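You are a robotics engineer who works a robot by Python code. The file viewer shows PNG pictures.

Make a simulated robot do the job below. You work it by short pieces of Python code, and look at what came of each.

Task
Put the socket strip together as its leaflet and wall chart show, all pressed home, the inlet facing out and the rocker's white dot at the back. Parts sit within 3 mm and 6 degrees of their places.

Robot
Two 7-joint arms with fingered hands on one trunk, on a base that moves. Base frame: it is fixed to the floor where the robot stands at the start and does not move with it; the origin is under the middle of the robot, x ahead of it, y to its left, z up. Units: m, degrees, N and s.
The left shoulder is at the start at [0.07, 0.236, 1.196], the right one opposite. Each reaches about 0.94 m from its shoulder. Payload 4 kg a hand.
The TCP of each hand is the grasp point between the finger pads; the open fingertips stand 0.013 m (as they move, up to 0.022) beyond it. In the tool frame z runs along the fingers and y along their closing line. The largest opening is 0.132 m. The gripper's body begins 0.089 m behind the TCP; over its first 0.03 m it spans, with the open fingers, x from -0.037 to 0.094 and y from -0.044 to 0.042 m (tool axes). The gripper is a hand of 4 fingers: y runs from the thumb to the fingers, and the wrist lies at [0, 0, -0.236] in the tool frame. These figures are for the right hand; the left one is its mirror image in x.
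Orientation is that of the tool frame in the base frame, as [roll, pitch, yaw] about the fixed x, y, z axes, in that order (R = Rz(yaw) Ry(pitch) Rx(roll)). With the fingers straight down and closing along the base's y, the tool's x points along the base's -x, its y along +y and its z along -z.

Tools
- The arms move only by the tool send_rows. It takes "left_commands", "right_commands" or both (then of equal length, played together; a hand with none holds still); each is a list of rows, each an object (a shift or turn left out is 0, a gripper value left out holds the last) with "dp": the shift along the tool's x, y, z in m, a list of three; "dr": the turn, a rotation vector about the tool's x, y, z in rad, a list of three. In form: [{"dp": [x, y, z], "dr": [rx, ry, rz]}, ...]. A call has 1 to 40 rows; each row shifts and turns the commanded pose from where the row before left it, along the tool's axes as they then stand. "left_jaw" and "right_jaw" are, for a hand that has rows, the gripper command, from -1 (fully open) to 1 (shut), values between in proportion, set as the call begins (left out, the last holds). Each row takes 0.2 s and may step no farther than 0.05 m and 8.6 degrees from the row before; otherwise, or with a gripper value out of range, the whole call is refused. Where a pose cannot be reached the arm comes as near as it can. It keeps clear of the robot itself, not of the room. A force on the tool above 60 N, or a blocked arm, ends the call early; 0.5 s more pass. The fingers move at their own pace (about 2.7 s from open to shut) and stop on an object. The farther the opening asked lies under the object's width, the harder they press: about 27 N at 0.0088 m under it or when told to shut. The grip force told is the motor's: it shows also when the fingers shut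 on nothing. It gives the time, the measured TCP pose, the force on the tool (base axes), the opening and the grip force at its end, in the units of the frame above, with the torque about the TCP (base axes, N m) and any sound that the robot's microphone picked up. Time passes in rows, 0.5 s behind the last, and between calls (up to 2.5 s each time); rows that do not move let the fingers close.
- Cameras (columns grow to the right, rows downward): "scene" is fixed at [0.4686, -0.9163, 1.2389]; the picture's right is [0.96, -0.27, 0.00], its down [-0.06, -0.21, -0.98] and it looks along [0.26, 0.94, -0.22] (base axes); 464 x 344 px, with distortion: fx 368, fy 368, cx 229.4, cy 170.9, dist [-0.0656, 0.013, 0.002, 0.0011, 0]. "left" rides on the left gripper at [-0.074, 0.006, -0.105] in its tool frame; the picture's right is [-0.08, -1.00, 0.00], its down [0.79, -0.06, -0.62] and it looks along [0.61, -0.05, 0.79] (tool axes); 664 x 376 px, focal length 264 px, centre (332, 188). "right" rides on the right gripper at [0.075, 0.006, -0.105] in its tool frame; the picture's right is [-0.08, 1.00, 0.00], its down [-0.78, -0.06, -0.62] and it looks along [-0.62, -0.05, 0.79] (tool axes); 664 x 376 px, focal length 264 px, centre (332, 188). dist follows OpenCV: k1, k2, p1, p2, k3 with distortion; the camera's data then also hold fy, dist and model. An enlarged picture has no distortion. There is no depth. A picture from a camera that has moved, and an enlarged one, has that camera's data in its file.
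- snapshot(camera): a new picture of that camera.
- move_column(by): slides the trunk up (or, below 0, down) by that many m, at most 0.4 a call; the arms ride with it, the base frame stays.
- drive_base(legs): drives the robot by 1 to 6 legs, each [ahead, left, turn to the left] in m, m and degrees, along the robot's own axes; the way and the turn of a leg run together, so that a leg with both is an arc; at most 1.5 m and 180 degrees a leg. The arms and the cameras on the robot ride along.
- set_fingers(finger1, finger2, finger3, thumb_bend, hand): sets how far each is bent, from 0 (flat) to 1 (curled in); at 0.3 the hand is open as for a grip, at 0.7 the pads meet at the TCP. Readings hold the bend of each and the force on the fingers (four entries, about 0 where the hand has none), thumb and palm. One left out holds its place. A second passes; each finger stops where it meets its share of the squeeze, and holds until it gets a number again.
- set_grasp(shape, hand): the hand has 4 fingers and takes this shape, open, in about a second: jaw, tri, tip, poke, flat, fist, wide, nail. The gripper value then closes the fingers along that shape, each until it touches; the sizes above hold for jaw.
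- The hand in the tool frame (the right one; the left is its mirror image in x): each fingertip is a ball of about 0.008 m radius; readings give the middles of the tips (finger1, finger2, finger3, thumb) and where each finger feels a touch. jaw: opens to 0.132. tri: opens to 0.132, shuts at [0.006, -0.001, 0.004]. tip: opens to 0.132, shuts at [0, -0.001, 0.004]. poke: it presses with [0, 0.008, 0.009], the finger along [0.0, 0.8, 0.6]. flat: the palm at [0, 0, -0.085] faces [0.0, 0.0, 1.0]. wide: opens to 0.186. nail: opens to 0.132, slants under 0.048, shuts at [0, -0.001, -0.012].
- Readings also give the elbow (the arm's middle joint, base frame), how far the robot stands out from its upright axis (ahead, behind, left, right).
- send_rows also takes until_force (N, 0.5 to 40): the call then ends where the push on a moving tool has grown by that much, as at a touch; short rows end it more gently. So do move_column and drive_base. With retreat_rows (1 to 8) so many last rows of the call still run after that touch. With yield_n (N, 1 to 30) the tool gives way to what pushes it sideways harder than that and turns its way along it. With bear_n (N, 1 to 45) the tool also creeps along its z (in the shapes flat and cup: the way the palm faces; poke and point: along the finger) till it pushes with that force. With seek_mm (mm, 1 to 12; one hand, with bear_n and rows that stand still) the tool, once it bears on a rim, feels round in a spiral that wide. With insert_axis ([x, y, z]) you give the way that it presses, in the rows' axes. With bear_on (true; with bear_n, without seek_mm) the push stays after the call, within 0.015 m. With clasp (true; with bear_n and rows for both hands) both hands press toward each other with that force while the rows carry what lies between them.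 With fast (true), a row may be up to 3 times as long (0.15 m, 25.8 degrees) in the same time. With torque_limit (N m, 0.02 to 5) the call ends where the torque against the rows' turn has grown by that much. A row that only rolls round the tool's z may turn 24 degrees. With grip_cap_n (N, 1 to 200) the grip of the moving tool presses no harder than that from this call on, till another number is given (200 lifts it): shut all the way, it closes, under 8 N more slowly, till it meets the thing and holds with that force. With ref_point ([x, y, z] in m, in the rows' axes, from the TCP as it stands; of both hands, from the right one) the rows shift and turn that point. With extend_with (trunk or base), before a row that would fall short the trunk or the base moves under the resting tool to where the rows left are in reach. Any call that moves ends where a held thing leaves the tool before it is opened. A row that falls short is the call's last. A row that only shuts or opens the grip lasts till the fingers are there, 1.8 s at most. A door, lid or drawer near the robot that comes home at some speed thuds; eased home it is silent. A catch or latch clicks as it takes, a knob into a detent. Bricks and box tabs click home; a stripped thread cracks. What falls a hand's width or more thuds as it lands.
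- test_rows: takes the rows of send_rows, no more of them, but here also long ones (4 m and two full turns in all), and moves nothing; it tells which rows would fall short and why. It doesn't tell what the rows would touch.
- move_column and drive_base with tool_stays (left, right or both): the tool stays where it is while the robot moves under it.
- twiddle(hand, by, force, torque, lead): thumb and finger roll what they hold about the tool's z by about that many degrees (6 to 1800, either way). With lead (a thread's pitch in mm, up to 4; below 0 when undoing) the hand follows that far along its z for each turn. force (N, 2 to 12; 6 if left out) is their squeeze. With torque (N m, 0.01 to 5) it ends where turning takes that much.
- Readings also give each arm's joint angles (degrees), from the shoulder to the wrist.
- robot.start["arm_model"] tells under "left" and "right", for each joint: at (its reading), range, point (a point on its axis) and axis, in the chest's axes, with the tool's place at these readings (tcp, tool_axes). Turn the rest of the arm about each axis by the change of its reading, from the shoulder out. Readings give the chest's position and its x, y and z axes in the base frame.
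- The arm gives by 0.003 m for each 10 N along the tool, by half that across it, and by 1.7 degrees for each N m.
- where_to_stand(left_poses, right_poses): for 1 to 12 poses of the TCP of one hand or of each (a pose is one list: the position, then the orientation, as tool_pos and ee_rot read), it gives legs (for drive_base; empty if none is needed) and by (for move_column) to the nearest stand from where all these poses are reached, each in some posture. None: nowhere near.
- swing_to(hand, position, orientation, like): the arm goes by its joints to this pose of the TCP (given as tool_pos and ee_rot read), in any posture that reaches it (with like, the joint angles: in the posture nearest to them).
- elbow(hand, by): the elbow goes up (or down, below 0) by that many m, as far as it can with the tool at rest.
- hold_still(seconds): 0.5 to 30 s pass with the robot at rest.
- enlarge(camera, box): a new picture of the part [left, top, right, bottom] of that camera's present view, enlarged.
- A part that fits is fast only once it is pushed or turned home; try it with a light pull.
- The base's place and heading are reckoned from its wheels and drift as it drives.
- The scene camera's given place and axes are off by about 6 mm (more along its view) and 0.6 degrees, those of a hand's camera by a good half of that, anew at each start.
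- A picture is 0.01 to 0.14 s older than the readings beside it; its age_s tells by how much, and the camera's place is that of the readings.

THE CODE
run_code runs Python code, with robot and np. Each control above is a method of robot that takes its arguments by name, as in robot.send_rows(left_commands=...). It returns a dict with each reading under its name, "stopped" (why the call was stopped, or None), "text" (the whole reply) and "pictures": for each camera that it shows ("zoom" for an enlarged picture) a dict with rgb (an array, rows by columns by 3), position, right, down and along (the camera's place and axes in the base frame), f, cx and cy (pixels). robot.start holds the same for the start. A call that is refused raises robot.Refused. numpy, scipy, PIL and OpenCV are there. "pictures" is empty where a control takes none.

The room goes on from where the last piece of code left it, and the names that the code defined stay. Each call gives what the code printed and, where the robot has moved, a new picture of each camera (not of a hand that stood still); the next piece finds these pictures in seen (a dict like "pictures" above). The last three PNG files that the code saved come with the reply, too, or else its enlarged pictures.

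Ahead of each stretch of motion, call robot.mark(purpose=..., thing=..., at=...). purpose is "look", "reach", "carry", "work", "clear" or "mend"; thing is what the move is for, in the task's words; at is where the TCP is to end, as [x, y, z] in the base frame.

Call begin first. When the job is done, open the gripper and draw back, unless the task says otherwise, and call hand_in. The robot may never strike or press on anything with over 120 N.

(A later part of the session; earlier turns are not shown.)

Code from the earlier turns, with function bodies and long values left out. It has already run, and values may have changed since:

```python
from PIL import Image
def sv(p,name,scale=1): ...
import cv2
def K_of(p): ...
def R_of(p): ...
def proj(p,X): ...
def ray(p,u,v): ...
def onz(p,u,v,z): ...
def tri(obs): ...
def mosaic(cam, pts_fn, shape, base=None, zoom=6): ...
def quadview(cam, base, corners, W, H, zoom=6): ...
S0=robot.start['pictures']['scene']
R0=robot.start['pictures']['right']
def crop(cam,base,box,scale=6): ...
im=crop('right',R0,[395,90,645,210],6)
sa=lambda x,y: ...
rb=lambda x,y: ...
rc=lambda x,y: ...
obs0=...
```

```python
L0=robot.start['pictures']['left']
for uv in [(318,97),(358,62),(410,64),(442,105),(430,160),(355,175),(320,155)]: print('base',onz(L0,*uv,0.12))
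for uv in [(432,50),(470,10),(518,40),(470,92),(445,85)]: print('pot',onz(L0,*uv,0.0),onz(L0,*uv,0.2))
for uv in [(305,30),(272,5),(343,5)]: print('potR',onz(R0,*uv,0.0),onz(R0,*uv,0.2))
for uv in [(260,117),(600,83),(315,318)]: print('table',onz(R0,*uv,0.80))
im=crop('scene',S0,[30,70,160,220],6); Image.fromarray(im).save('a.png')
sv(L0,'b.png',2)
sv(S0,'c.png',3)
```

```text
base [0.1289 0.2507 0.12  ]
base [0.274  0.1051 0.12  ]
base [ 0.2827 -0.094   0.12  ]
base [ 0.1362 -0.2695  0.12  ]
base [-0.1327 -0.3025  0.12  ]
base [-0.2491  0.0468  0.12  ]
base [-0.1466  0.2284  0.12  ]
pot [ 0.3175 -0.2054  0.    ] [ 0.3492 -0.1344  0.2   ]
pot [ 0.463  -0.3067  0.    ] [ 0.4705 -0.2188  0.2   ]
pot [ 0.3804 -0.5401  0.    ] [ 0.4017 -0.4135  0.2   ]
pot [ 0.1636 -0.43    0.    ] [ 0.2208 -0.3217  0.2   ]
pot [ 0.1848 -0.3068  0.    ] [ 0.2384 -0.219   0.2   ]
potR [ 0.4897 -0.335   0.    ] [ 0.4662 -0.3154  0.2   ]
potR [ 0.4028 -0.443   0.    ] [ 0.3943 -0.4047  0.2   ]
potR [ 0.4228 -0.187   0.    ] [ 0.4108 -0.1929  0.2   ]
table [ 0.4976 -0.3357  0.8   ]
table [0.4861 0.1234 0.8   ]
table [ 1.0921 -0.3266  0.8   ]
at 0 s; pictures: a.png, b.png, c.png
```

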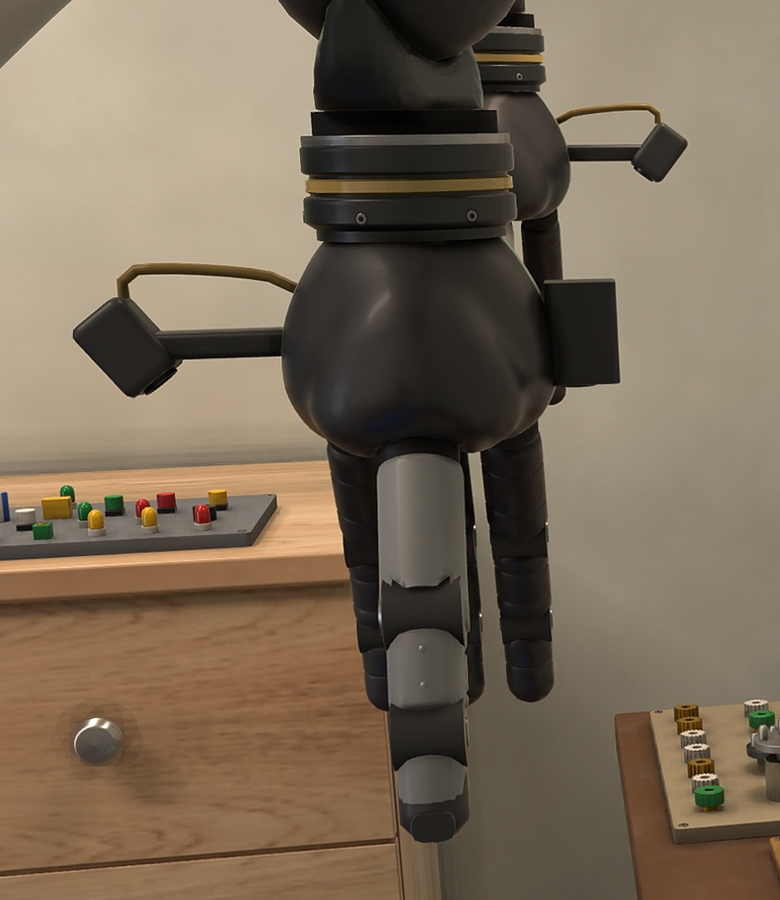

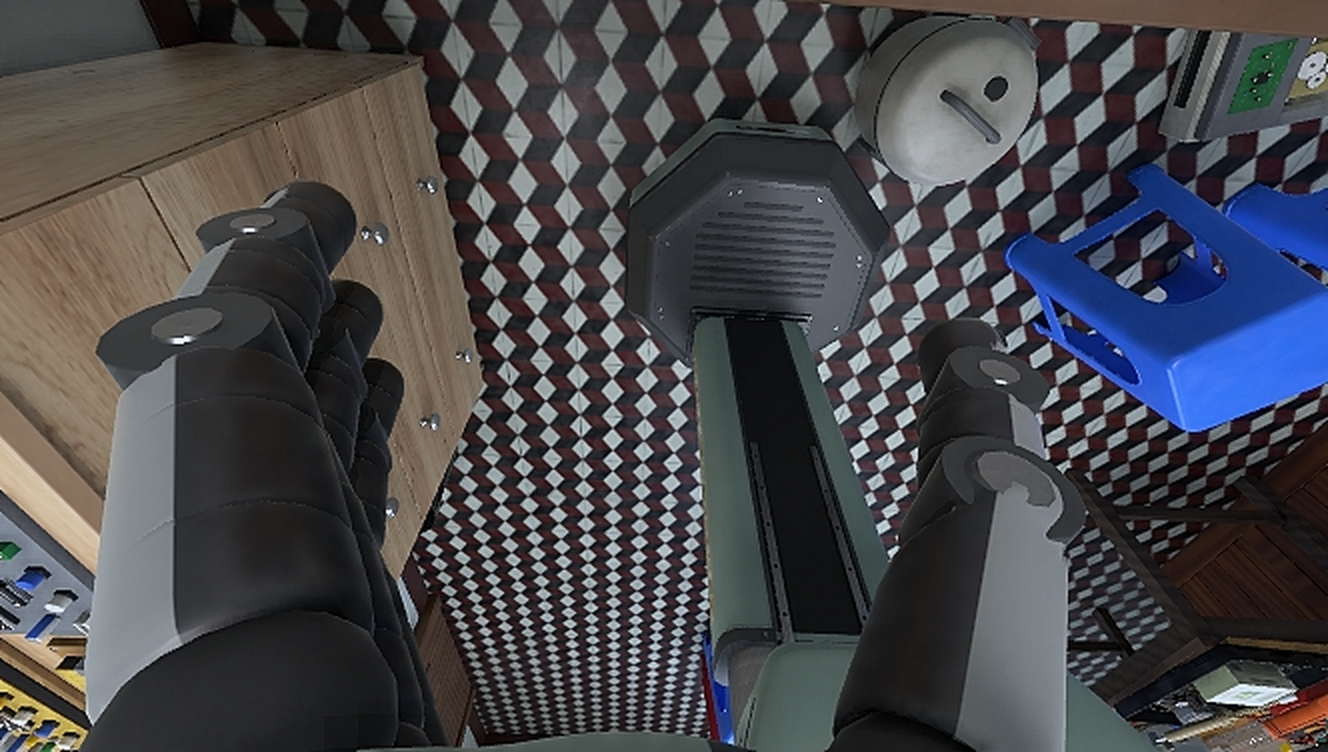

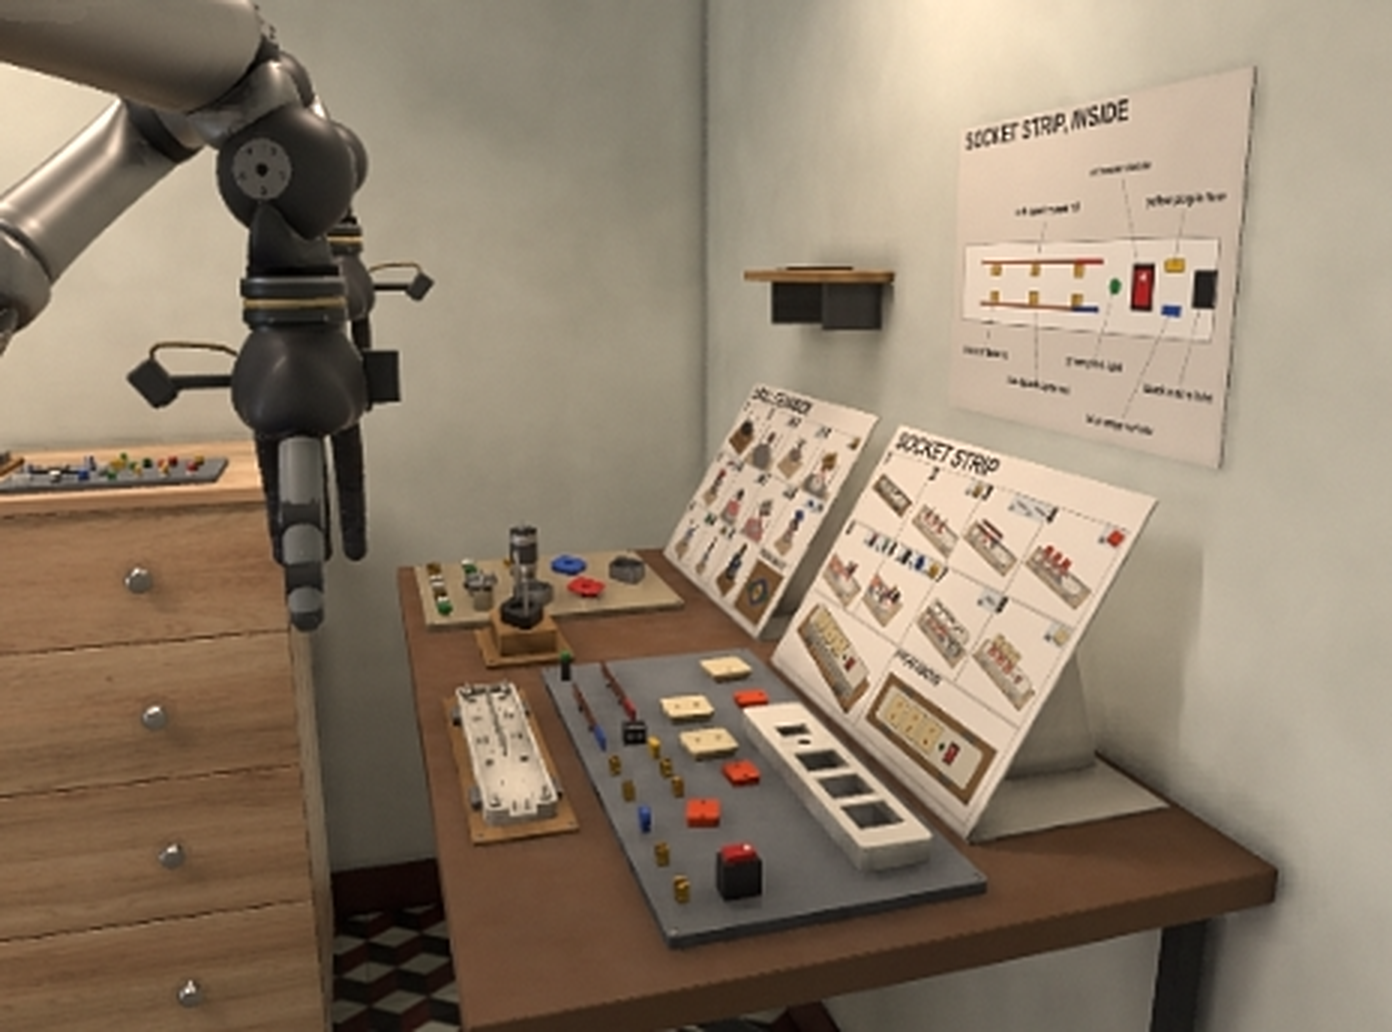

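```python
from scipy.spatial.transform import Rotation as Rot
from scipy.optimize import least_squares
AM=robot.start['arm_model']
def fk(q,side='right'):
    m=AM[side]; R=np.eye(3); t=np.zeros(3); pts=[]
    for i in range(7):
        a=np.array(m['axis'][i]); a=a/np.linalg.norm(a); p=np.array(m['point'][i])
        pts.append(R@p+t)
        Ri=Rot.from_rotvec(a*np.radians(q[i]-m['at'][i])).as_matrix()
        t=R@(p-Ri@p)+t; R=R@Ri
    return R@np.array(m['tcp'])+t, R@np.array(m['tool_axes']).T, pts
def Rdown(yaw): return Rot.from_euler('xyz',[180,0,yaw],degrees=True).as_matrix()
def ik(p,R,q0,side='right',margin=3):
    rg=np.array(AM[side]['range'])
    def f(q):
        P,Rm,_=fk(q,side)
        return np.r_[(P-p)*1000,Rot.from_matrix(Rm@R.T).as_rotvec()*300,(q-q0)*0.002]
    q0=np.clip(q0,rg[:,0]+margin+.01,rg[:,1]-margin-.01)
    s=least_squares(f,q0,bounds=(rg[:,0]+margin,rg[:,1]-margin))
    return s.x,np.linalg.norm(s.fun[:6])
q0=np.array(AM['right']['at'])
for uv in [(211,30),(243,190)]: print('dresser',onz(L0,*uv,0.0))
pts={'shellR':(0.558,-0.09,0.83),'shellL':(0.555,0.14,0.83),'clip':(0.65,-0.255,0.82),'pilot':(0.642,0.186,0.835),'face':(0.82,0.15,0.82),'cover':(0.81,-0.08,0.825),'coverup':(0.81,-0.08,0.90),'shellup':(0.556,0.03,0.92)}
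for bx,by,dz in [(0.10,0.15,0.0),(0.15,0.2,0.0),(0.15,0.2,0.1),(0.15,0.2,0.2),(0.12,0.12,0.1)]:
    print(bx,by,dz)
    for k,p in pts.items():
        o=[]
        for yaw in (90,180,270):
            q=q0.copy(); q[6]+= -(yaw-180)
            q,e=ik(np.array(p)-[bx+.004,by,1.1958+dz],Rdown(yaw),q)
            o.append((round(e,1),int(q[6])))
        print('  ',k,o,np.round(q))
```

```text
dresser [0.3184 0.6874 0.    ]
dresser [-0.4905  0.6649  0.    ]
0.1 0.15 0.0
   shellR [(np.float64(0.0), 158), (np.float64(0.0), 68), (np.float64(0.0), -21)] [ 109.   44. -126.  116.  -64.    2.  -22.]
   shellL [(np.float64(25.7), 168), (np.float64(0.0), 92), (np.float64(0.0), 2)] [ 102.   10. -115.  104.  -65.    7.    3.]
   clip [(np.float64(0.0), 126), (np.float64(0.0), 36), (np.float64(0.0), -53)] [ 110.   49. -136.   88.  -60.   14.  -53.]
   pilot [(np.float64(0.0), 168), (np.float64(0.0), 80), (np.float64(0.0), -9)] [ 102.   -2. -118.   78.  -64.   18.   -9.]
   face [(np.float64(26.4), 146), (np.float64(26.4), 56), (np.float64(26.5), -33)] [  90.  -18. -144.   23.  -57.   47.  -33.]
   cover [(np.float64(0.0), 135), (np.float64(0.0), 45), (np.float64(0.0), -44)] [  98.    7. -144.   42.  -54.   43.  -44.]
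   coverup [(np.float64(0.0), 133), (np.float64(0.0), 43), (np.float64(0.0), -46)] [ 106.    8. -144.   46.  -59.   46.  -46.]
   shellup [(np.float64(14.8), 168), (np.float64(0.0), 86), (np.float64(0.0), -3)] [ 115.   29. -114.  117.  -70.   14.   -4.]
0.15 0.2 0.0
   shellR [(np.float64(0.0), 154), (np.float64(0.0), 64), (np.float64(0.0), -25)] [ 112.   56. -129.  126.  -67.   -2.  -25.]
   shellL [(np.float64(44.1), 168), (np.float64(0.0), 97), (np.float64(0.0), 7)] [ 103.   18. -116.  118.  -65.    1.    8.]
   clip [(np.float64(0.0), 121), (np.float64(0.0), 31), (np.float64(0.0), -58)] [ 114.   61. -138.   94.  -63.   10.  -59.]
   pilot [(np.float64(4.9), 168), (np.float64(0.0), 86), (np.float64(0.0), -3)] [ 103.    9. -116.   97.  -65.   10.   -3.]
   face [(np.float64(0.0), 153), (np.float64(0.0), 63), (np.float64(0.0), -26)] [  99.   -6. -139.   48.  -54.   38.  -27.]
   cover [(np.float64(0.0), 134), (np.float64(0.0), 44), (np.float64(0.0), -45)] [ 103.   22. -136.   64.  -57.   28.  -46.]
   coverup [(np.float64(0.0), 133), (np.float64(0.0), 43), (np.float64(0.0), -46)] [ 111.   23. -136.   66.  -63.   32.  -47.]
   shellup [(np.float64(22.5), 168), (np.float64(0.0), 87), (np.float64(0.0), -2)] [ 118.   39. -116.  130.  -71.   12.   -2.]
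0.15 0.2 0.1
   shellR [(np.float64(0.0), 149), (np.float64(0.0), 59), (np.float64(0.0), -30)] [  98.   52. -133.  117.  -55.  -11.  -30.]
   shellL [(np.float64(13.0), 168), (np.float64(0.0), 91), (np.float64(0.0), 1)] [  91.   15. -122.  109.  -60.   -9.    1.]
   clip [(np.float64(0.0), 121), (np.float64(0.0), 31), (np.float64(0.0), -58)] [ 100.   55. -140.   87.  -49.    8.  -58.]
   pilot [(np.float64(0.0), 168), (np.float64(0.0), 82), (np.float64(0.0), -7)] [  92.    6. -121.   89.  -59.    3.   -7.]
   face [(np.float64(0.0), 150), (np.float64(0.0), 60), (np.float64(0.0), -29)] [  84.  -12. -144.   31.  -50.   39.  -30.]
   cover [(np.float64(0.0), 135), (np.float64(0.0), 45), (np.float64(0.0), -44)] [  91.   18. -139.   54.  -49.   27.  -45.]
   coverup [(np.float64(0.0), 134), (np.float64(0.0), 44), (np.float64(0.0), -45)] [ 100.   22. -136.   62.  -55.   27.  -45.]
   shellup [(np.float64(7.4), 168), (np.float64(0.0), 84), (np.float64(0.0), -5)] [ 105.   36. -122.  125.  -64.   -3.   -5.]
0.15 0.2 0.2
   shellR [(np.float64(0.0), 144), (np.float64(0.0), 54), (np.float64(0.0), -35)] [  85.   45. -136.  104.  -42.  -14.  -36.]
   shellL [(np.float64(0.0), 168), (np.float64(0.0), 82), (np.float64(0.0), -7)] [  80.   12. -127.   96.  -52.  -14.   -7.]
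   clip [(np.float64(0.0), 122), (np.float64(0.0), 32), (np.float64(0.0), -57)] [  85.   48. -140.   74.  -37.    9.  -57.]
   pilot [(np.float64(0.0), 166), (np.float64(0.0), 76), (np.float64(0.0), -13)] [  81.    2. -126.   75.  -52.   -0.  -14.]
   face [(np.float64(23.4), 145), (np.float64(23.4), 55), (np.float64(23.4), -34)] [  69.  -14. -144.   16.  -47.   34.  -34.]
   cover [(np.float64(0.0), 135), (np.float64(0.0), 45), (np.float64(0.0), -44)] [  76.   10. -144.   32.  -40.   34.  -44.]
   coverup [(np.float64(0.0), 135), (np.float64(0.0), 45), (np.float64(0.0), -44)] [  88.   17. -140.   51.  -46.   28.  -44.]
   shellup [(np.float64(0.0), 168), (np.float64(0.0), 78), (np.float64(0.0), -11)] [  92.   33. -127.  115.  -56.  -12.  -12.]
0.12 0.12 0.1
   shellR [(np.float64(0.0), 159), (np.float64(0.0), 69), (np.float64(0.0), -20)] [  95.   38. -128.  112.  -56.   -8.  -20.]
   shellL [(np.float64(8.9), 168), (np.float64(0.0), 91), (np.float64(0.0), 1)] [  90.    3. -120.   95.  -60.   -2.    2.]
   clip [(np.float64(0.0), 131), (np.float64(0.0), 41), (np.float64(0.0), -48)] [  98.   46. -136.   87.  -50.    7.  -48.]
   pilot [(np.float64(0.0), 168), (np.float64(0.0), 81), (np.float64(0.0), -8)] [  91.   -8. -123.   70.  -59.   12.   -9.]
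   face [(np.float64(36.0), 150), (np.float64(36.0), 60), (np.float64(36.1), -29)] [  80.  -20. -144.   20.  -51.   39.  -29.]
   cover [(np.float64(0.0), 141), (np.float64(0.0), 51), (np.float64(0.0), -38)] [  88.    5. -144.   40.  -47.   37.  -38.]
   coverup [(np.float64(0.0), 141), (np.float64(0.0), 51), (np.float64(0.0), -38)] [  98.    8. -141.   50.  -52.   36.  -39.]
   shellup [(np.float64(18.6), 168), (np.float64(0.0), 89), (np.float64(0.0), 0)] [ 103.   22. -118.  115.  -64.    2.   -0.]
at 0 s; pictures: none, as the robot has not moved
```

```python
LOG=[]
def keep(r):
    global cur
    cur=r; LOG.append({k:v for k,v in r.items() if k not in('pictures',)}); return r
def brief(r):
    print('t',r['time_s'],'stop',r['stopped'],'pos',r['right_tool_pos'],'rot',r['right_ee_rot'],'F',r['right_contact_force'],'T',r['right_ft_torque'],'gap',r['right_finger_gap'],'grip',r['right_grip_force'])
robot.mark(purpose='reach',thing='brass contact clip',at=[0.578,-0.026,1.055])
r=keep(robot.drive_base(legs=[[0.15,0.2,0]])); print(r['text'])
```

```text
time_s: 2.3
left_tool_pos: [0.5838, 0.4219, 1.1004]
left_ee_rot: [-180.0, -0.1, 180.0]
left_contact_force: [-0.5, -0.2, -0.6]
left_ft_torque: [-0.04, -0.01, -0.04]
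left_finger_gap: 0.132
left_grip_force: 0.1
left_shape: jaw
left_bend: [0.3, 0.3, 0.3, 0.3]
left_finger forces: [0.0, 0.0, 0.0, 0.0, 0.0, 0.0]
left_fingertips: [[-0.0231, 0.0738, 0.0047], [0.0002, 0.074, 0.0047], [0.0233, 0.074, 0.0053], [0.0001, -0.0759, 0.0038]]
left_joint angles: [142.2, 42.3, -115.0, 118.9, -83.7, 38.3, -109.8]
left_elbow: [0.3994, 0.6501, 1.4078]
right_tool_pos: [0.5771, -0.023, 1.054]
right_ee_rot: [-179.9, -0.2, 179.9]
right_contact_force: [0.3, 0.5, -0.7]
right_ft_torque: [0.0, -0.01, 0.04]
right_finger_gap: 0.1317
right_grip_force: 0.1
right_shape: jaw
right_bend: [0.3, 0.3, 0.3, 0.3]
right_finger forces: [0.1, 0.0, 0.0, 0.0, 0.1, 0.0]
right_fingertips: [[0.0234, 0.0739, 0.0045], [-0.0007, 0.074, 0.0054], [-0.0233, 0.0747, 0.0049], [-0.0003, -0.0749, 0.0047]]
right_joint angles: [134.4, 46.5, -111.9, 123.5, -83.7, 31.0, 72.8]
right_elbow: [0.4157, -0.2659, 1.3698]
trunk travel left (down, up): [-0.675, 0.265]
robot x, y, heading: [0.1506, 0.2022, 0.2]
stands out: [0.535, 0.288, 0.527, 0.543]
chest position: [0.1527, 0.2042, 1.1953]
chest axes: [[1.0, -0.0019, -0.0037], [0.0019, 1.0, -0.0009], [0.0037, 0.0008, 1.0]]
at 2 s; pictures: scene, right, left
```

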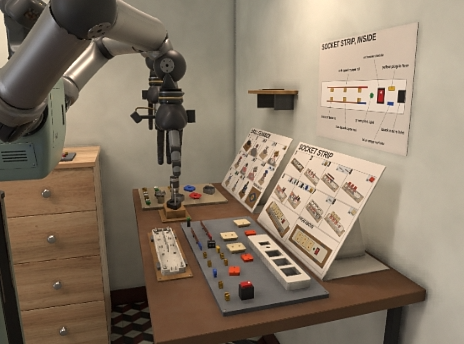

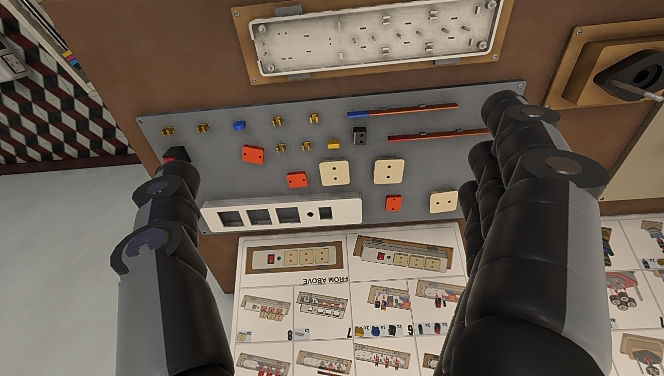

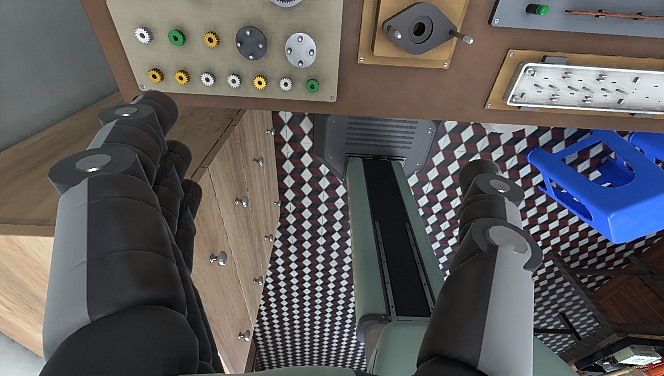

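```python
def hires(cam,base=None,box=None,s=6):
    if base is None: base=robot.snapshot(camera=cam)['pictures'][cam]
    H,W=base['rgb'].shape[:2]
    if box is None: box=[0,0,W,H]
    u0,v0,u1,v1=box
    u0=max(0,int(u0));v0=max(0,int(v0));u1=min(W,int(u1));v1=min(H,int(v1))
    f=base['f']*s; cx=(base['cx']-u0)*s; cy=(base['cy']-v0)*s
    Wo,Ho=(u1-u0)*s,(v1-v0)*s
    acc=np.zeros((Ho,Wo,3),np.float32); ws=np.zeros((Ho,Wo),np.float32)
    tw,th=int(np.ceil(W/s)),int(np.ceil(H/s))
    def starts(a,b,t,M):
        if b-a<=t: return [int(np.clip((a+b-t)//2,0,M-t))]
        n=int(np.ceil((b-a-t)/(t-8)))+1
        return [int(round(x)) for x in np.linspace(a,b-t,n)]
    for a in starts(u0,u1,tw,W):
        for b in starts(v0,v1,th,H):
            z=robot.enlarge(camera=cam,box=[a,b,a+tw,b+th])['pictures']['zoom']
            k=f/z['f']; h,w=z['rgb'].shape[:2]
            M=np.array([[k,0,cx-k*z['cx']],[0,k,cy-k*z['cy']]])
            yy,xx=np.mgrid[0:h,0:w]; wt=np.clip(np.minimum(np.minimum(xx,w-1-xx),np.minimum(yy,h-1-yy))-1,0.0,20).astype(np.float32)+1e-3
            im=cv2.warpAffine(np.asarray(z['rgb']).astype(np.float32),M,(Wo,Ho),flags=cv2.INTER_CUBIC,borderMode=cv2.BORDER_REPLICATE)
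            wt=cv2.warpAffine(wt,M,(Wo,Ho))
            acc+=im*wt[...,None]; ws+=wt
    p={k:np.array(z[k]) for k in('position','right','down','along')}
    p.update(f=f,cx=cx,cy=cy,rgb=np.clip(acc/np.maximum(ws,1e-9)[...,None],0,255).astype(np.uint8),cam=cam)
    if cam!='scene':
        p['tp']=np.array(cur[cam+'_tool_pos']); p['tr']=np.array(cur[cam+'_ee_rot']); p['tips']=np.array(cur[cam+'_fingertips'])
    return p
def ortho(p,x0,x1,y0,y1,z,ppm=4,grid=0.01):
    # image: up=+x, left=+y
    H=int(round((x1-x0)*1000*ppm));W=int(round((y1-y0)*1000*ppm))
    yy,xx=np.meshgrid(y1-np.arange(W)/ppm/1000,x1-np.arange(H)/ppm/1000)
    q=proj(p,np.stack([xx,yy,np.full_like(xx,z)],-1).reshape(-1,3)).astype(np.float32)
    im=cv2.remap(p['rgb'],q[:,0].reshape(H,W),q[:,1].reshape(H,W),cv2.INTER_CUBIC)
    if grid:
        for x in np.arange(np.ceil(x0/grid),x1/grid)*grid:
            v=int(round((x1-x)*1000*ppm)); cv2.line(im,(0,v),(8,v),(0,255,255),1); cv2.putText(im,'%d'%round(x*1000),(10,v+4),0,0.4,(0,255,255),1)
        for y in np.arange(np.ceil(y0/grid),y1/grid)*grid:
            u=int(round((y1-y)*1000*ppm)); cv2.line(im,(u,0),(u,8),(0,255,255),1); cv2.putText(im,'%d'%round(y*1000),(u-12,20),0,0.4,(0,255,255),1)
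    return im
def save(im,n): Image.fromarray(im).save(n)
import time; t=time.time()
V={}
V['r1']=hires('right',box=[110,0,560,376]); V['l1']=hires('left',box=[470,0,664,140]); V['s0']=hires('scene',box=[130,200,345,330])
print(time.time()-t)
print({k:v for k,v in V['r1'].items() if k!='rgb'})
save(ortho(V['r1'],0.51,0.61,-0.14,0.20,0.812,5.5),'a.png')
save(ortho(V['r1'],0.61,0.88,-0.30,0.24,0.811,3.4,0.02),'b.png')
save(V['l1']['rgb'],'c.png')
```

```text
67.2261471748352
{'position': array([ 0.5033, -0.0165,  1.1583]), 'right': array([ 0.0791,  0.9968, -0.0017]), 'down': array([ 0.7864, -0.0614,  0.6146]), 'along': array([ 0.6127, -0.05  , -0.7888]), 'f': 1585.8000000000002, 'cx': 1332.0, 'cy': 1128.0, 'cam': 'right', 'tp': array([ 0.5771, -0.023 ,  1.054 ]), 'tr': array([-179.9,   -0.2,  179.9]), 'tips': array([[ 0.0234,  0.0739,  0.0045],
       [-0.0007,  0.074 ,  0.0054],
       [-0.0233,  0.0747,  0.0049],
       [-0.0003, -0.0749,  0.0047]])}
at 2 s; pictures: a.png, b.png, c.png
```

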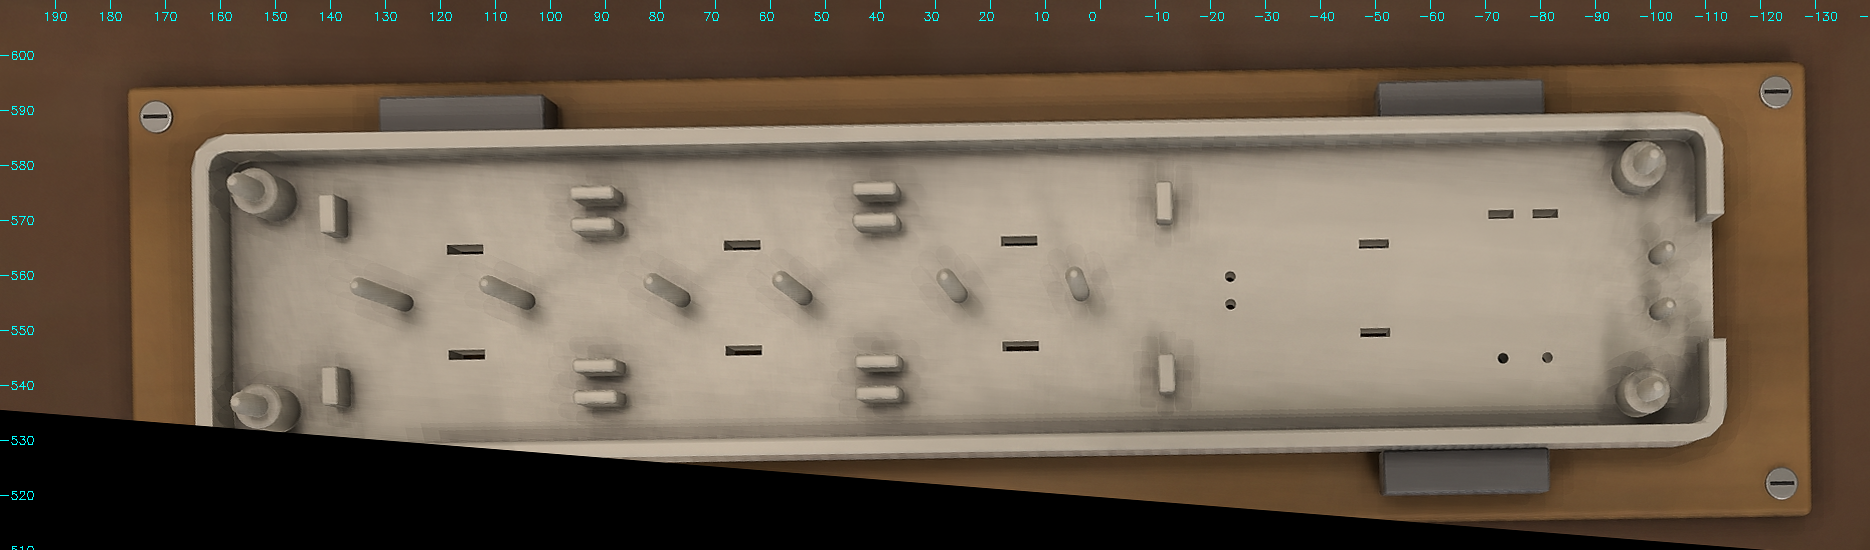

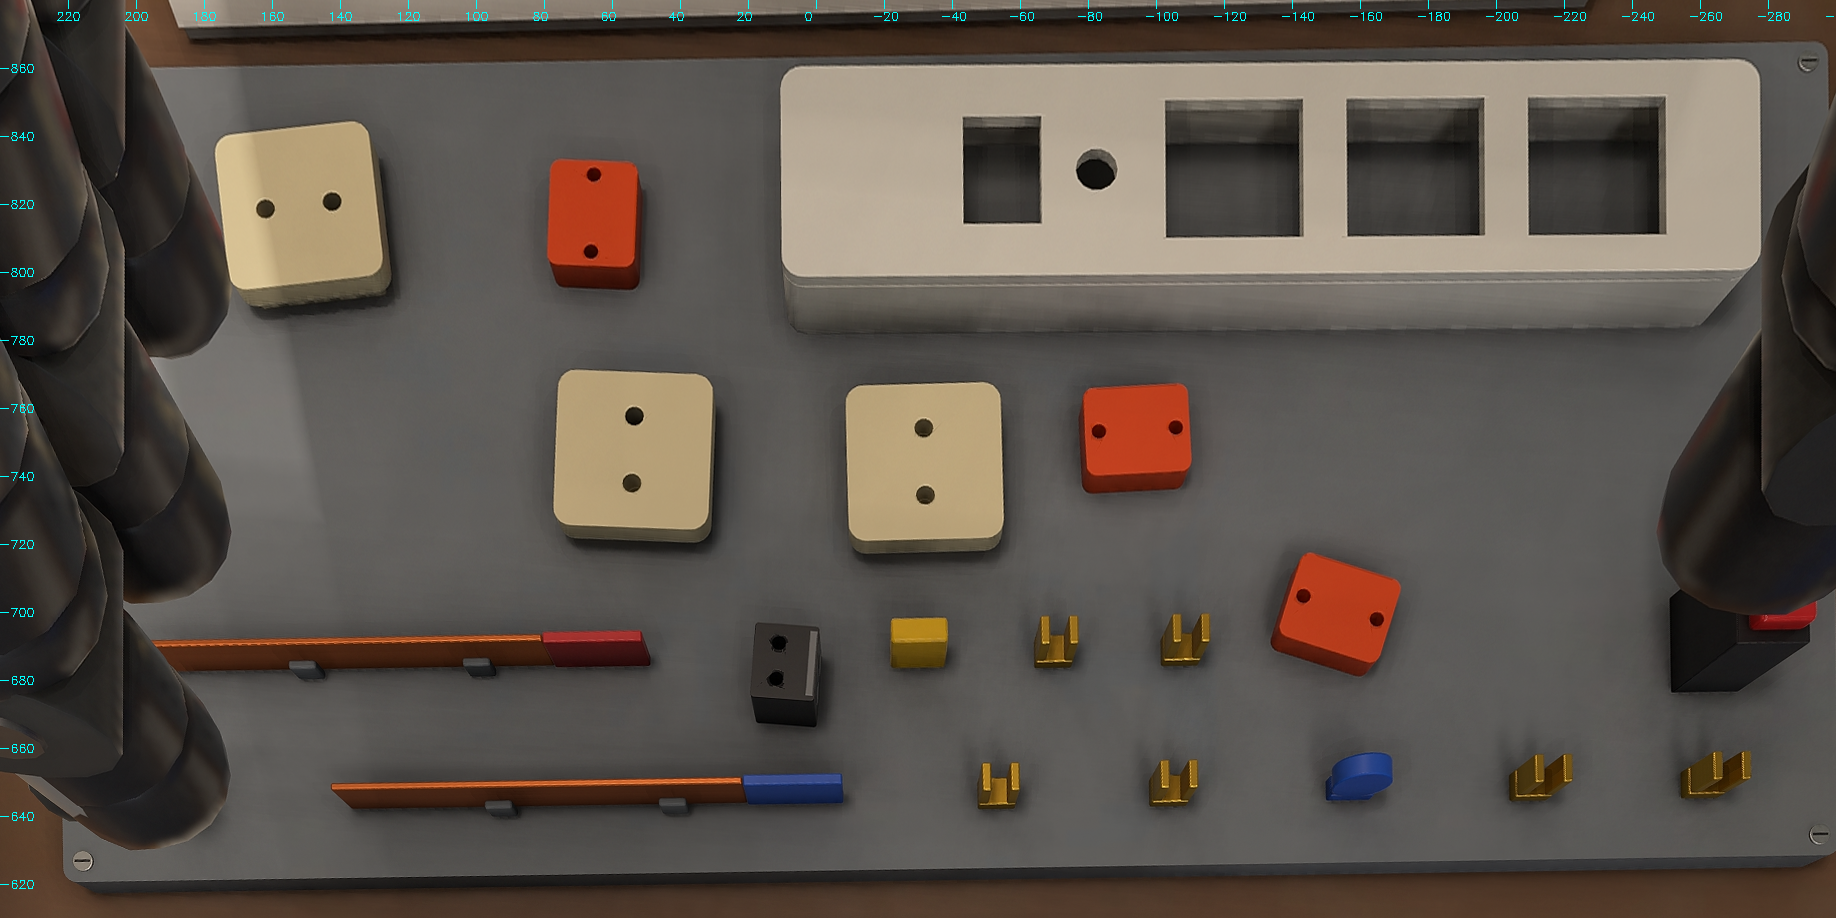

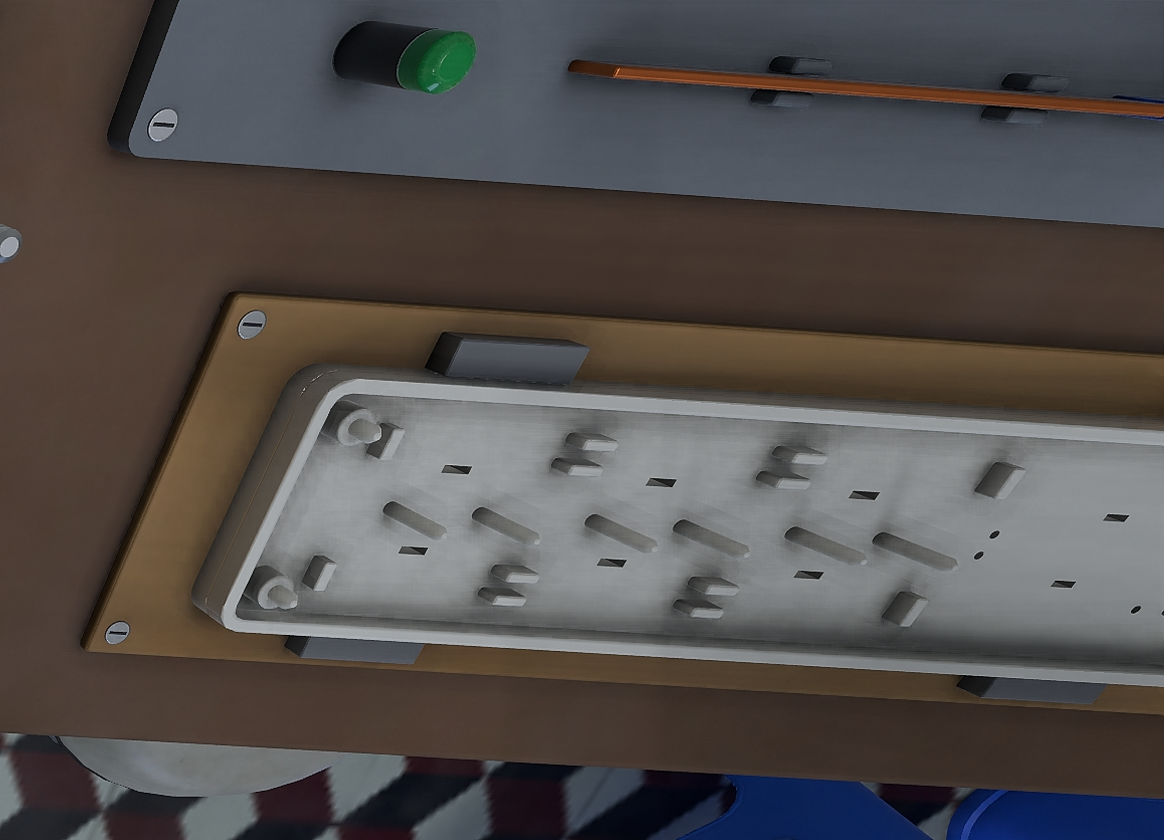

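```python
p=V['r1']
im=p['rgb'][(225*6):, (120*6):(370*6)]
save(np.ascontiguousarray(im[::-1,::-1]),'a.png')
def cropw(p,X,hw,hh=None,s=3):
    hh=hh or hw
    u,v=proj(p,X)[0]; u0=int(u-hw);v0=int(v-hh)
    M=np.array([[s,0,-u0*s],[0,s,-v0*s]],float)
    q=dict(p); q.update(f=p['f']*s,cx=(p['cx']-u0)*s,cy=(p['cy']-v0)*s,rgb=cv2.warpAffine(p['rgb'],M,(int(2*hw*s),int(2*hh*s)),flags=cv2.INTER_CUBIC)); q.pop('fy',None)
    return q
c1=cropw(p,[0.668,-0.03,0.818],260,150,3); save(c1['rgb'],'b.png')
c2=cropw(V['s0'],[0.56,0.0,0.818],150,190,3); save(c2['rgb'],'c.png')
```

```text
at 2 s; pictures: a.png, b.png, c.png
```

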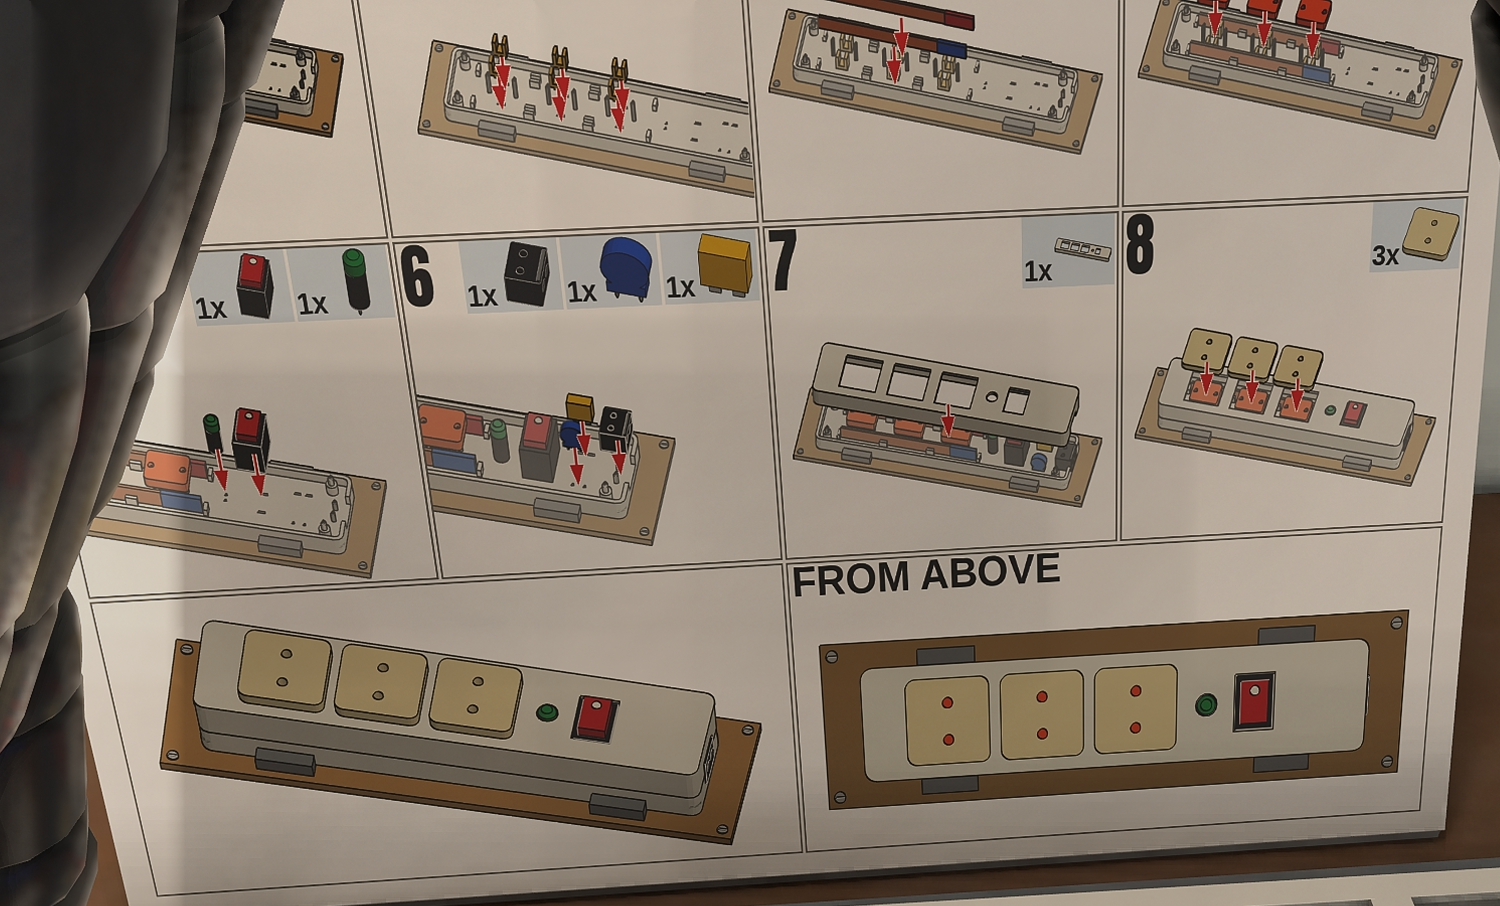

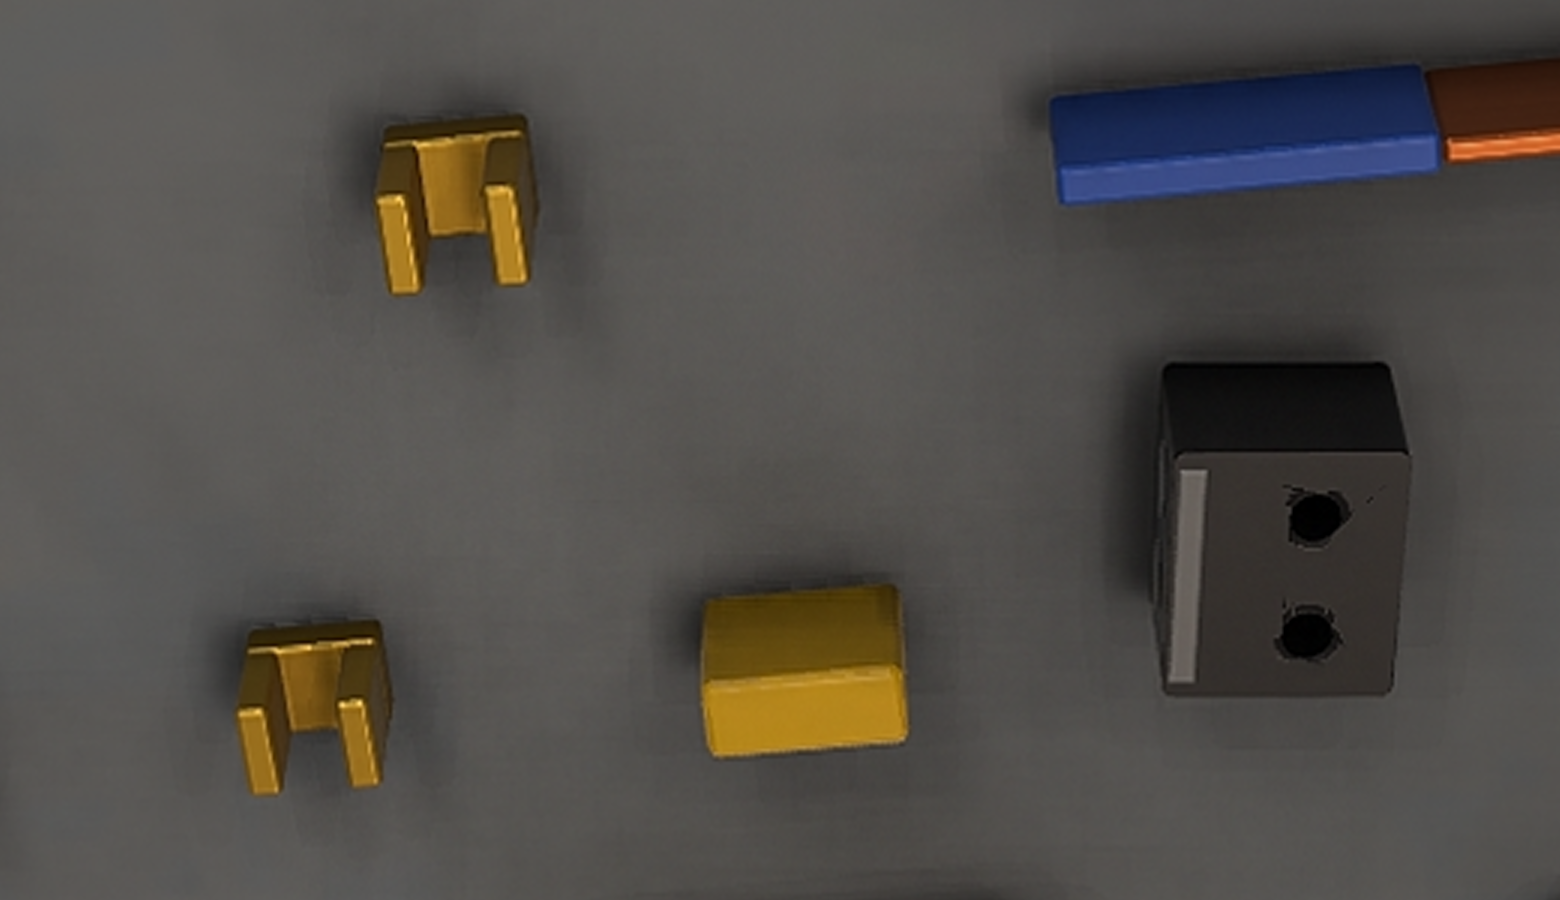

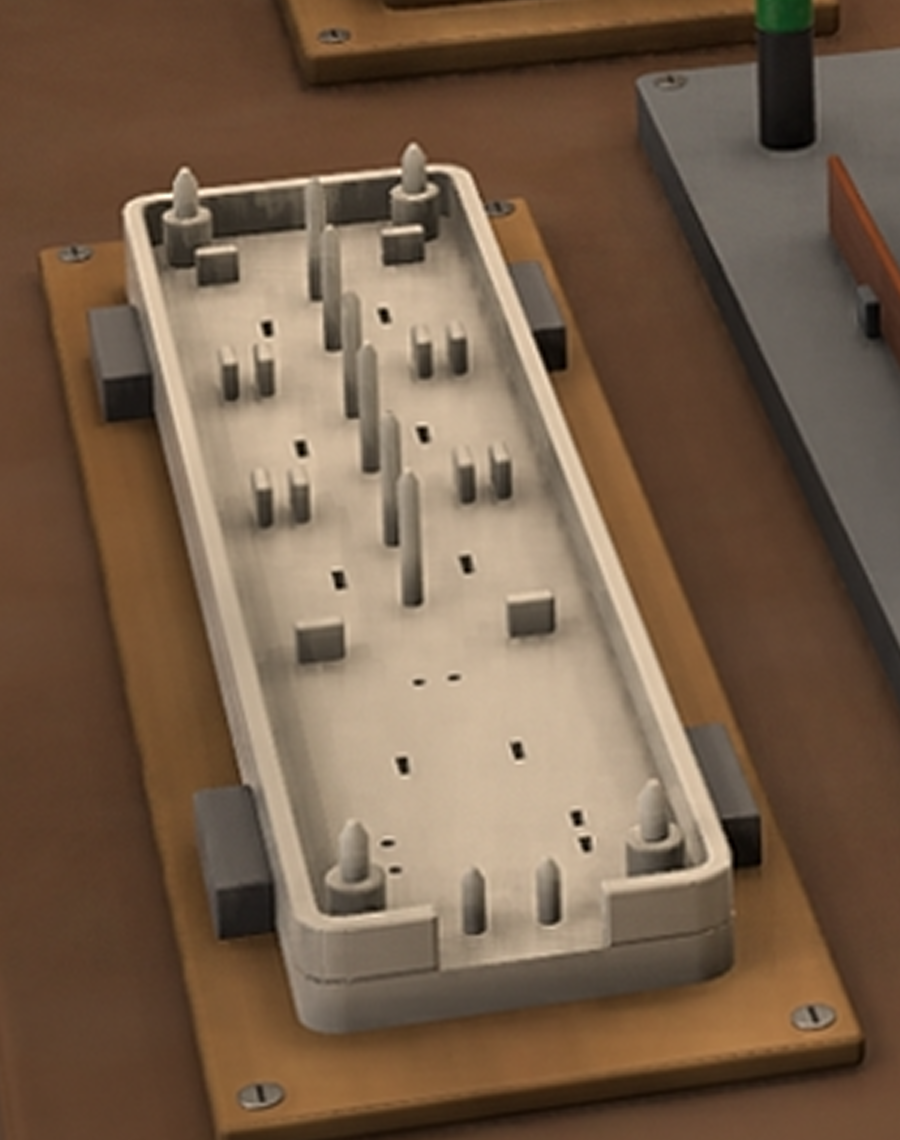

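```python
LM={}
for i,b in enumerate((50,0,-50)):
    LM['cB%d'%i]=(9.5,b,0,1.9,6.5); LM['cF%d'%i]=(-9.5,b,0,1.9,6.5)
LM.update(pB=(2.5,-88,0,1.8,1.8),pF=(-2.5,-88,0,1.8,1.8),rB=(8,-114,0,1.7,5.4),rF=(-8,-114,0,1.7,5.4),f1=(13,-137,0,1.6,4.5),f2=(13,-145,0,1.6,4.5),v1=(-13,-137,0,1.8,1.8),v2=(-13,-145,0,1.8,1.8))
SH=dict(o=np.array([0.5555,0.0645,0.8145]),R=Rot.from_euler('z',0.88,degrees=True).as_matrix())
def s2w(P,S=None):
    S=S or SH; return np.array(P,float)/1000@S['R'].T+S['o']
def w2s(P,S=None):
    S=S or SH; return (np.array(P,float)-S['o'])@S['R']*1000
def patch(p,c,ea,eb,ha,hb,ppm):
    A,B=np.meshgrid(np.arange(-ha*ppm,ha*ppm+1)/ppm,np.arange(-hb*ppm,hb*ppm+1)/ppm,indexing='ij')
    P=c+(A[...,None]*ea+B[...,None]*eb)/1000
    q=proj(p,P.reshape(-1,3)).astype(np.float32)
    im=cv2.remap(p['rgb'],q[:,0].reshape(A.shape),q[:,1].reshape(A.shape),cv2.INTER_CUBIC)
    return im,P,A,B
def findblobs(p,S=None,rad=3.0,names=None,thr=0.68):
    S=S or SH; out={}
    for k,(a,b,h,wa,wb) in LM.items():
        if names and k not in names: continue
        c=s2w([a,b,h],S); u,v=proj(p,c)[0]
        if not(10<u<p['rgb'].shape[1]-10 and 10<v<p['rgb'].shape[0]-10): continue
        im,P,A,B=patch(p,c,S['R'][:,0],S['R'][:,1],wa/2+rad+1,wb/2+rad+1,12)
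        g=cv2.GaussianBlur(im.astype(np.float32).mean(2),(0,0),0.8); med=np.percentile(g,60)
        if med<60: continue
        n,lab,st,ce=cv2.connectedComponentsWithStats((g<med*thr).astype(np.uint8))
        best=None
        for j in range(1,n):
            w=st[j,2]/12;hh=st[j,3]/12
            if abs(w-wb)>max(0.8,0.15*wb) or abs(hh-wa)>0.7: continue
            m=lab==j
            if m[0].any() or m[-1].any() or m[:,0].any() or m[:,-1].any(): continue
            hull=np.zeros(m.shape,np.uint8); cv2.fillConvexPoly(hull,cv2.convexHull(np.argwhere(m)[:,::-1].astype(np.int32)),1); m=hull>0
            d=np.hypot(A[m].mean(),B[m].mean())
            if d<rad and(best is None or d<best[0]): best=(d,P[m].mean(0),hh,w)
        if best: out[k]=proj(p,best[1])[0]
    return out
def perturb(p,x):
    q=dict(p); Rm=Rot.from_rotvec(x[3:6]).as_matrix()@R_of(p)   # rotation in cam axes
    q['position']=p['position']+R_of(p).T@x[:3]
    q['right'],q['down'],q['along']=Rm
    return q
def orthon(p):
    U,_,Vt=np.linalg.svd(R_of(p)); p['right'],p['down'],p['along']=U@Vt; return p
def pnp(p,obs,S=None,st=0.004,sr=0.008,spx=0.4,extra=()):
    X=np.array([s2w(LM[k][:3],S) for k in obs]+[e[0] for e in extra]); U=np.array([obs[k] for k in obs]+[e[1] for e in extra])
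    f=lambda x:np.r_[((proj(perturb(p,x),X)-U)/spx).ravel(),x[:3]/st,x[3:]/sr]
    s=least_squares(f,np.zeros(6),x_scale=[1e-3]*6,loss='soft_l1')
    return perturb(p,s.x),s.x,s.fun[:-6].reshape(-1,2)*spx
for k in V: orthon(V[k])
ob=findblobs(V['r1']); print(len(ob)); q,x,res=pnp(V['r1'],ob); print(x,np.abs(res).max(),res.std())
V['r1']['ob']=ob; C={'r1':q}
def toolT(p): return p['tp'],Rot.from_euler('xyz',p['tr'],degrees=True).as_matrix()
def drawball(im,p,c,r,col=(0,255,0)):
    d=c-p['position']; D=np.linalg.norm(d); d/=D; e1=np.cross(d,[0,0,1.]);e1/=np.linalg.norm(e1);e2=np.cross(d,e1)
    t=np.linspace(0,2*np.pi,60)[:,None]; rr=r*np.sqrt(1-r*r/D/D)
    pts=proj(p,c-d*r*r/D+rr*(np.cos(t)*e1+np.sin(t)*e2))
    cv2.polylines(im,[np.round(pts*16).astype(np.int32)],True,col,1,cv2.LINE_AA,4)
tp,tR=toolT(V['r1'])
ims=[]
for j in (0,1,3):
    c=tp+tR@V['r1']['tips'][j]; w=cropw(V['r1'],c,150,150,2); im=np.clip(255*(w['rgb']/255.)**0.6,0,255).astype(np.uint8); drawball(im,w,c,0.008); ims.append(im)
save(np.hstack(ims),'a.png')
sH=hires('scene',box=[140,85,215,185]); tpts=[tp+tR@t for t in V['r1']['tips']]
w=cropw(sH,tp+[0,0,0.03],170,200,3); im=np.clip(255*(w['rgb']/255.)**0.6,0,255).astype(np.uint8); save(im,'b.png')
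print('cam in tool',tR.T@(V['r1']['position']-tp), R_of(V['r1'])@tR)
```

```text
14
[ 0.0002 -0.0001  0.     -0.0001  0.0002  0.0001] 0.14418814701832616 0.0725939304975895
cam in tool [ 0.0742  0.0062 -0.1041] [[-0.0774  0.997  -0.0003]
 [-0.7844 -0.0611 -0.6173]
 [-0.6155 -0.0475  0.7867]]
at 2 s; pictures: a.png, b.png
```

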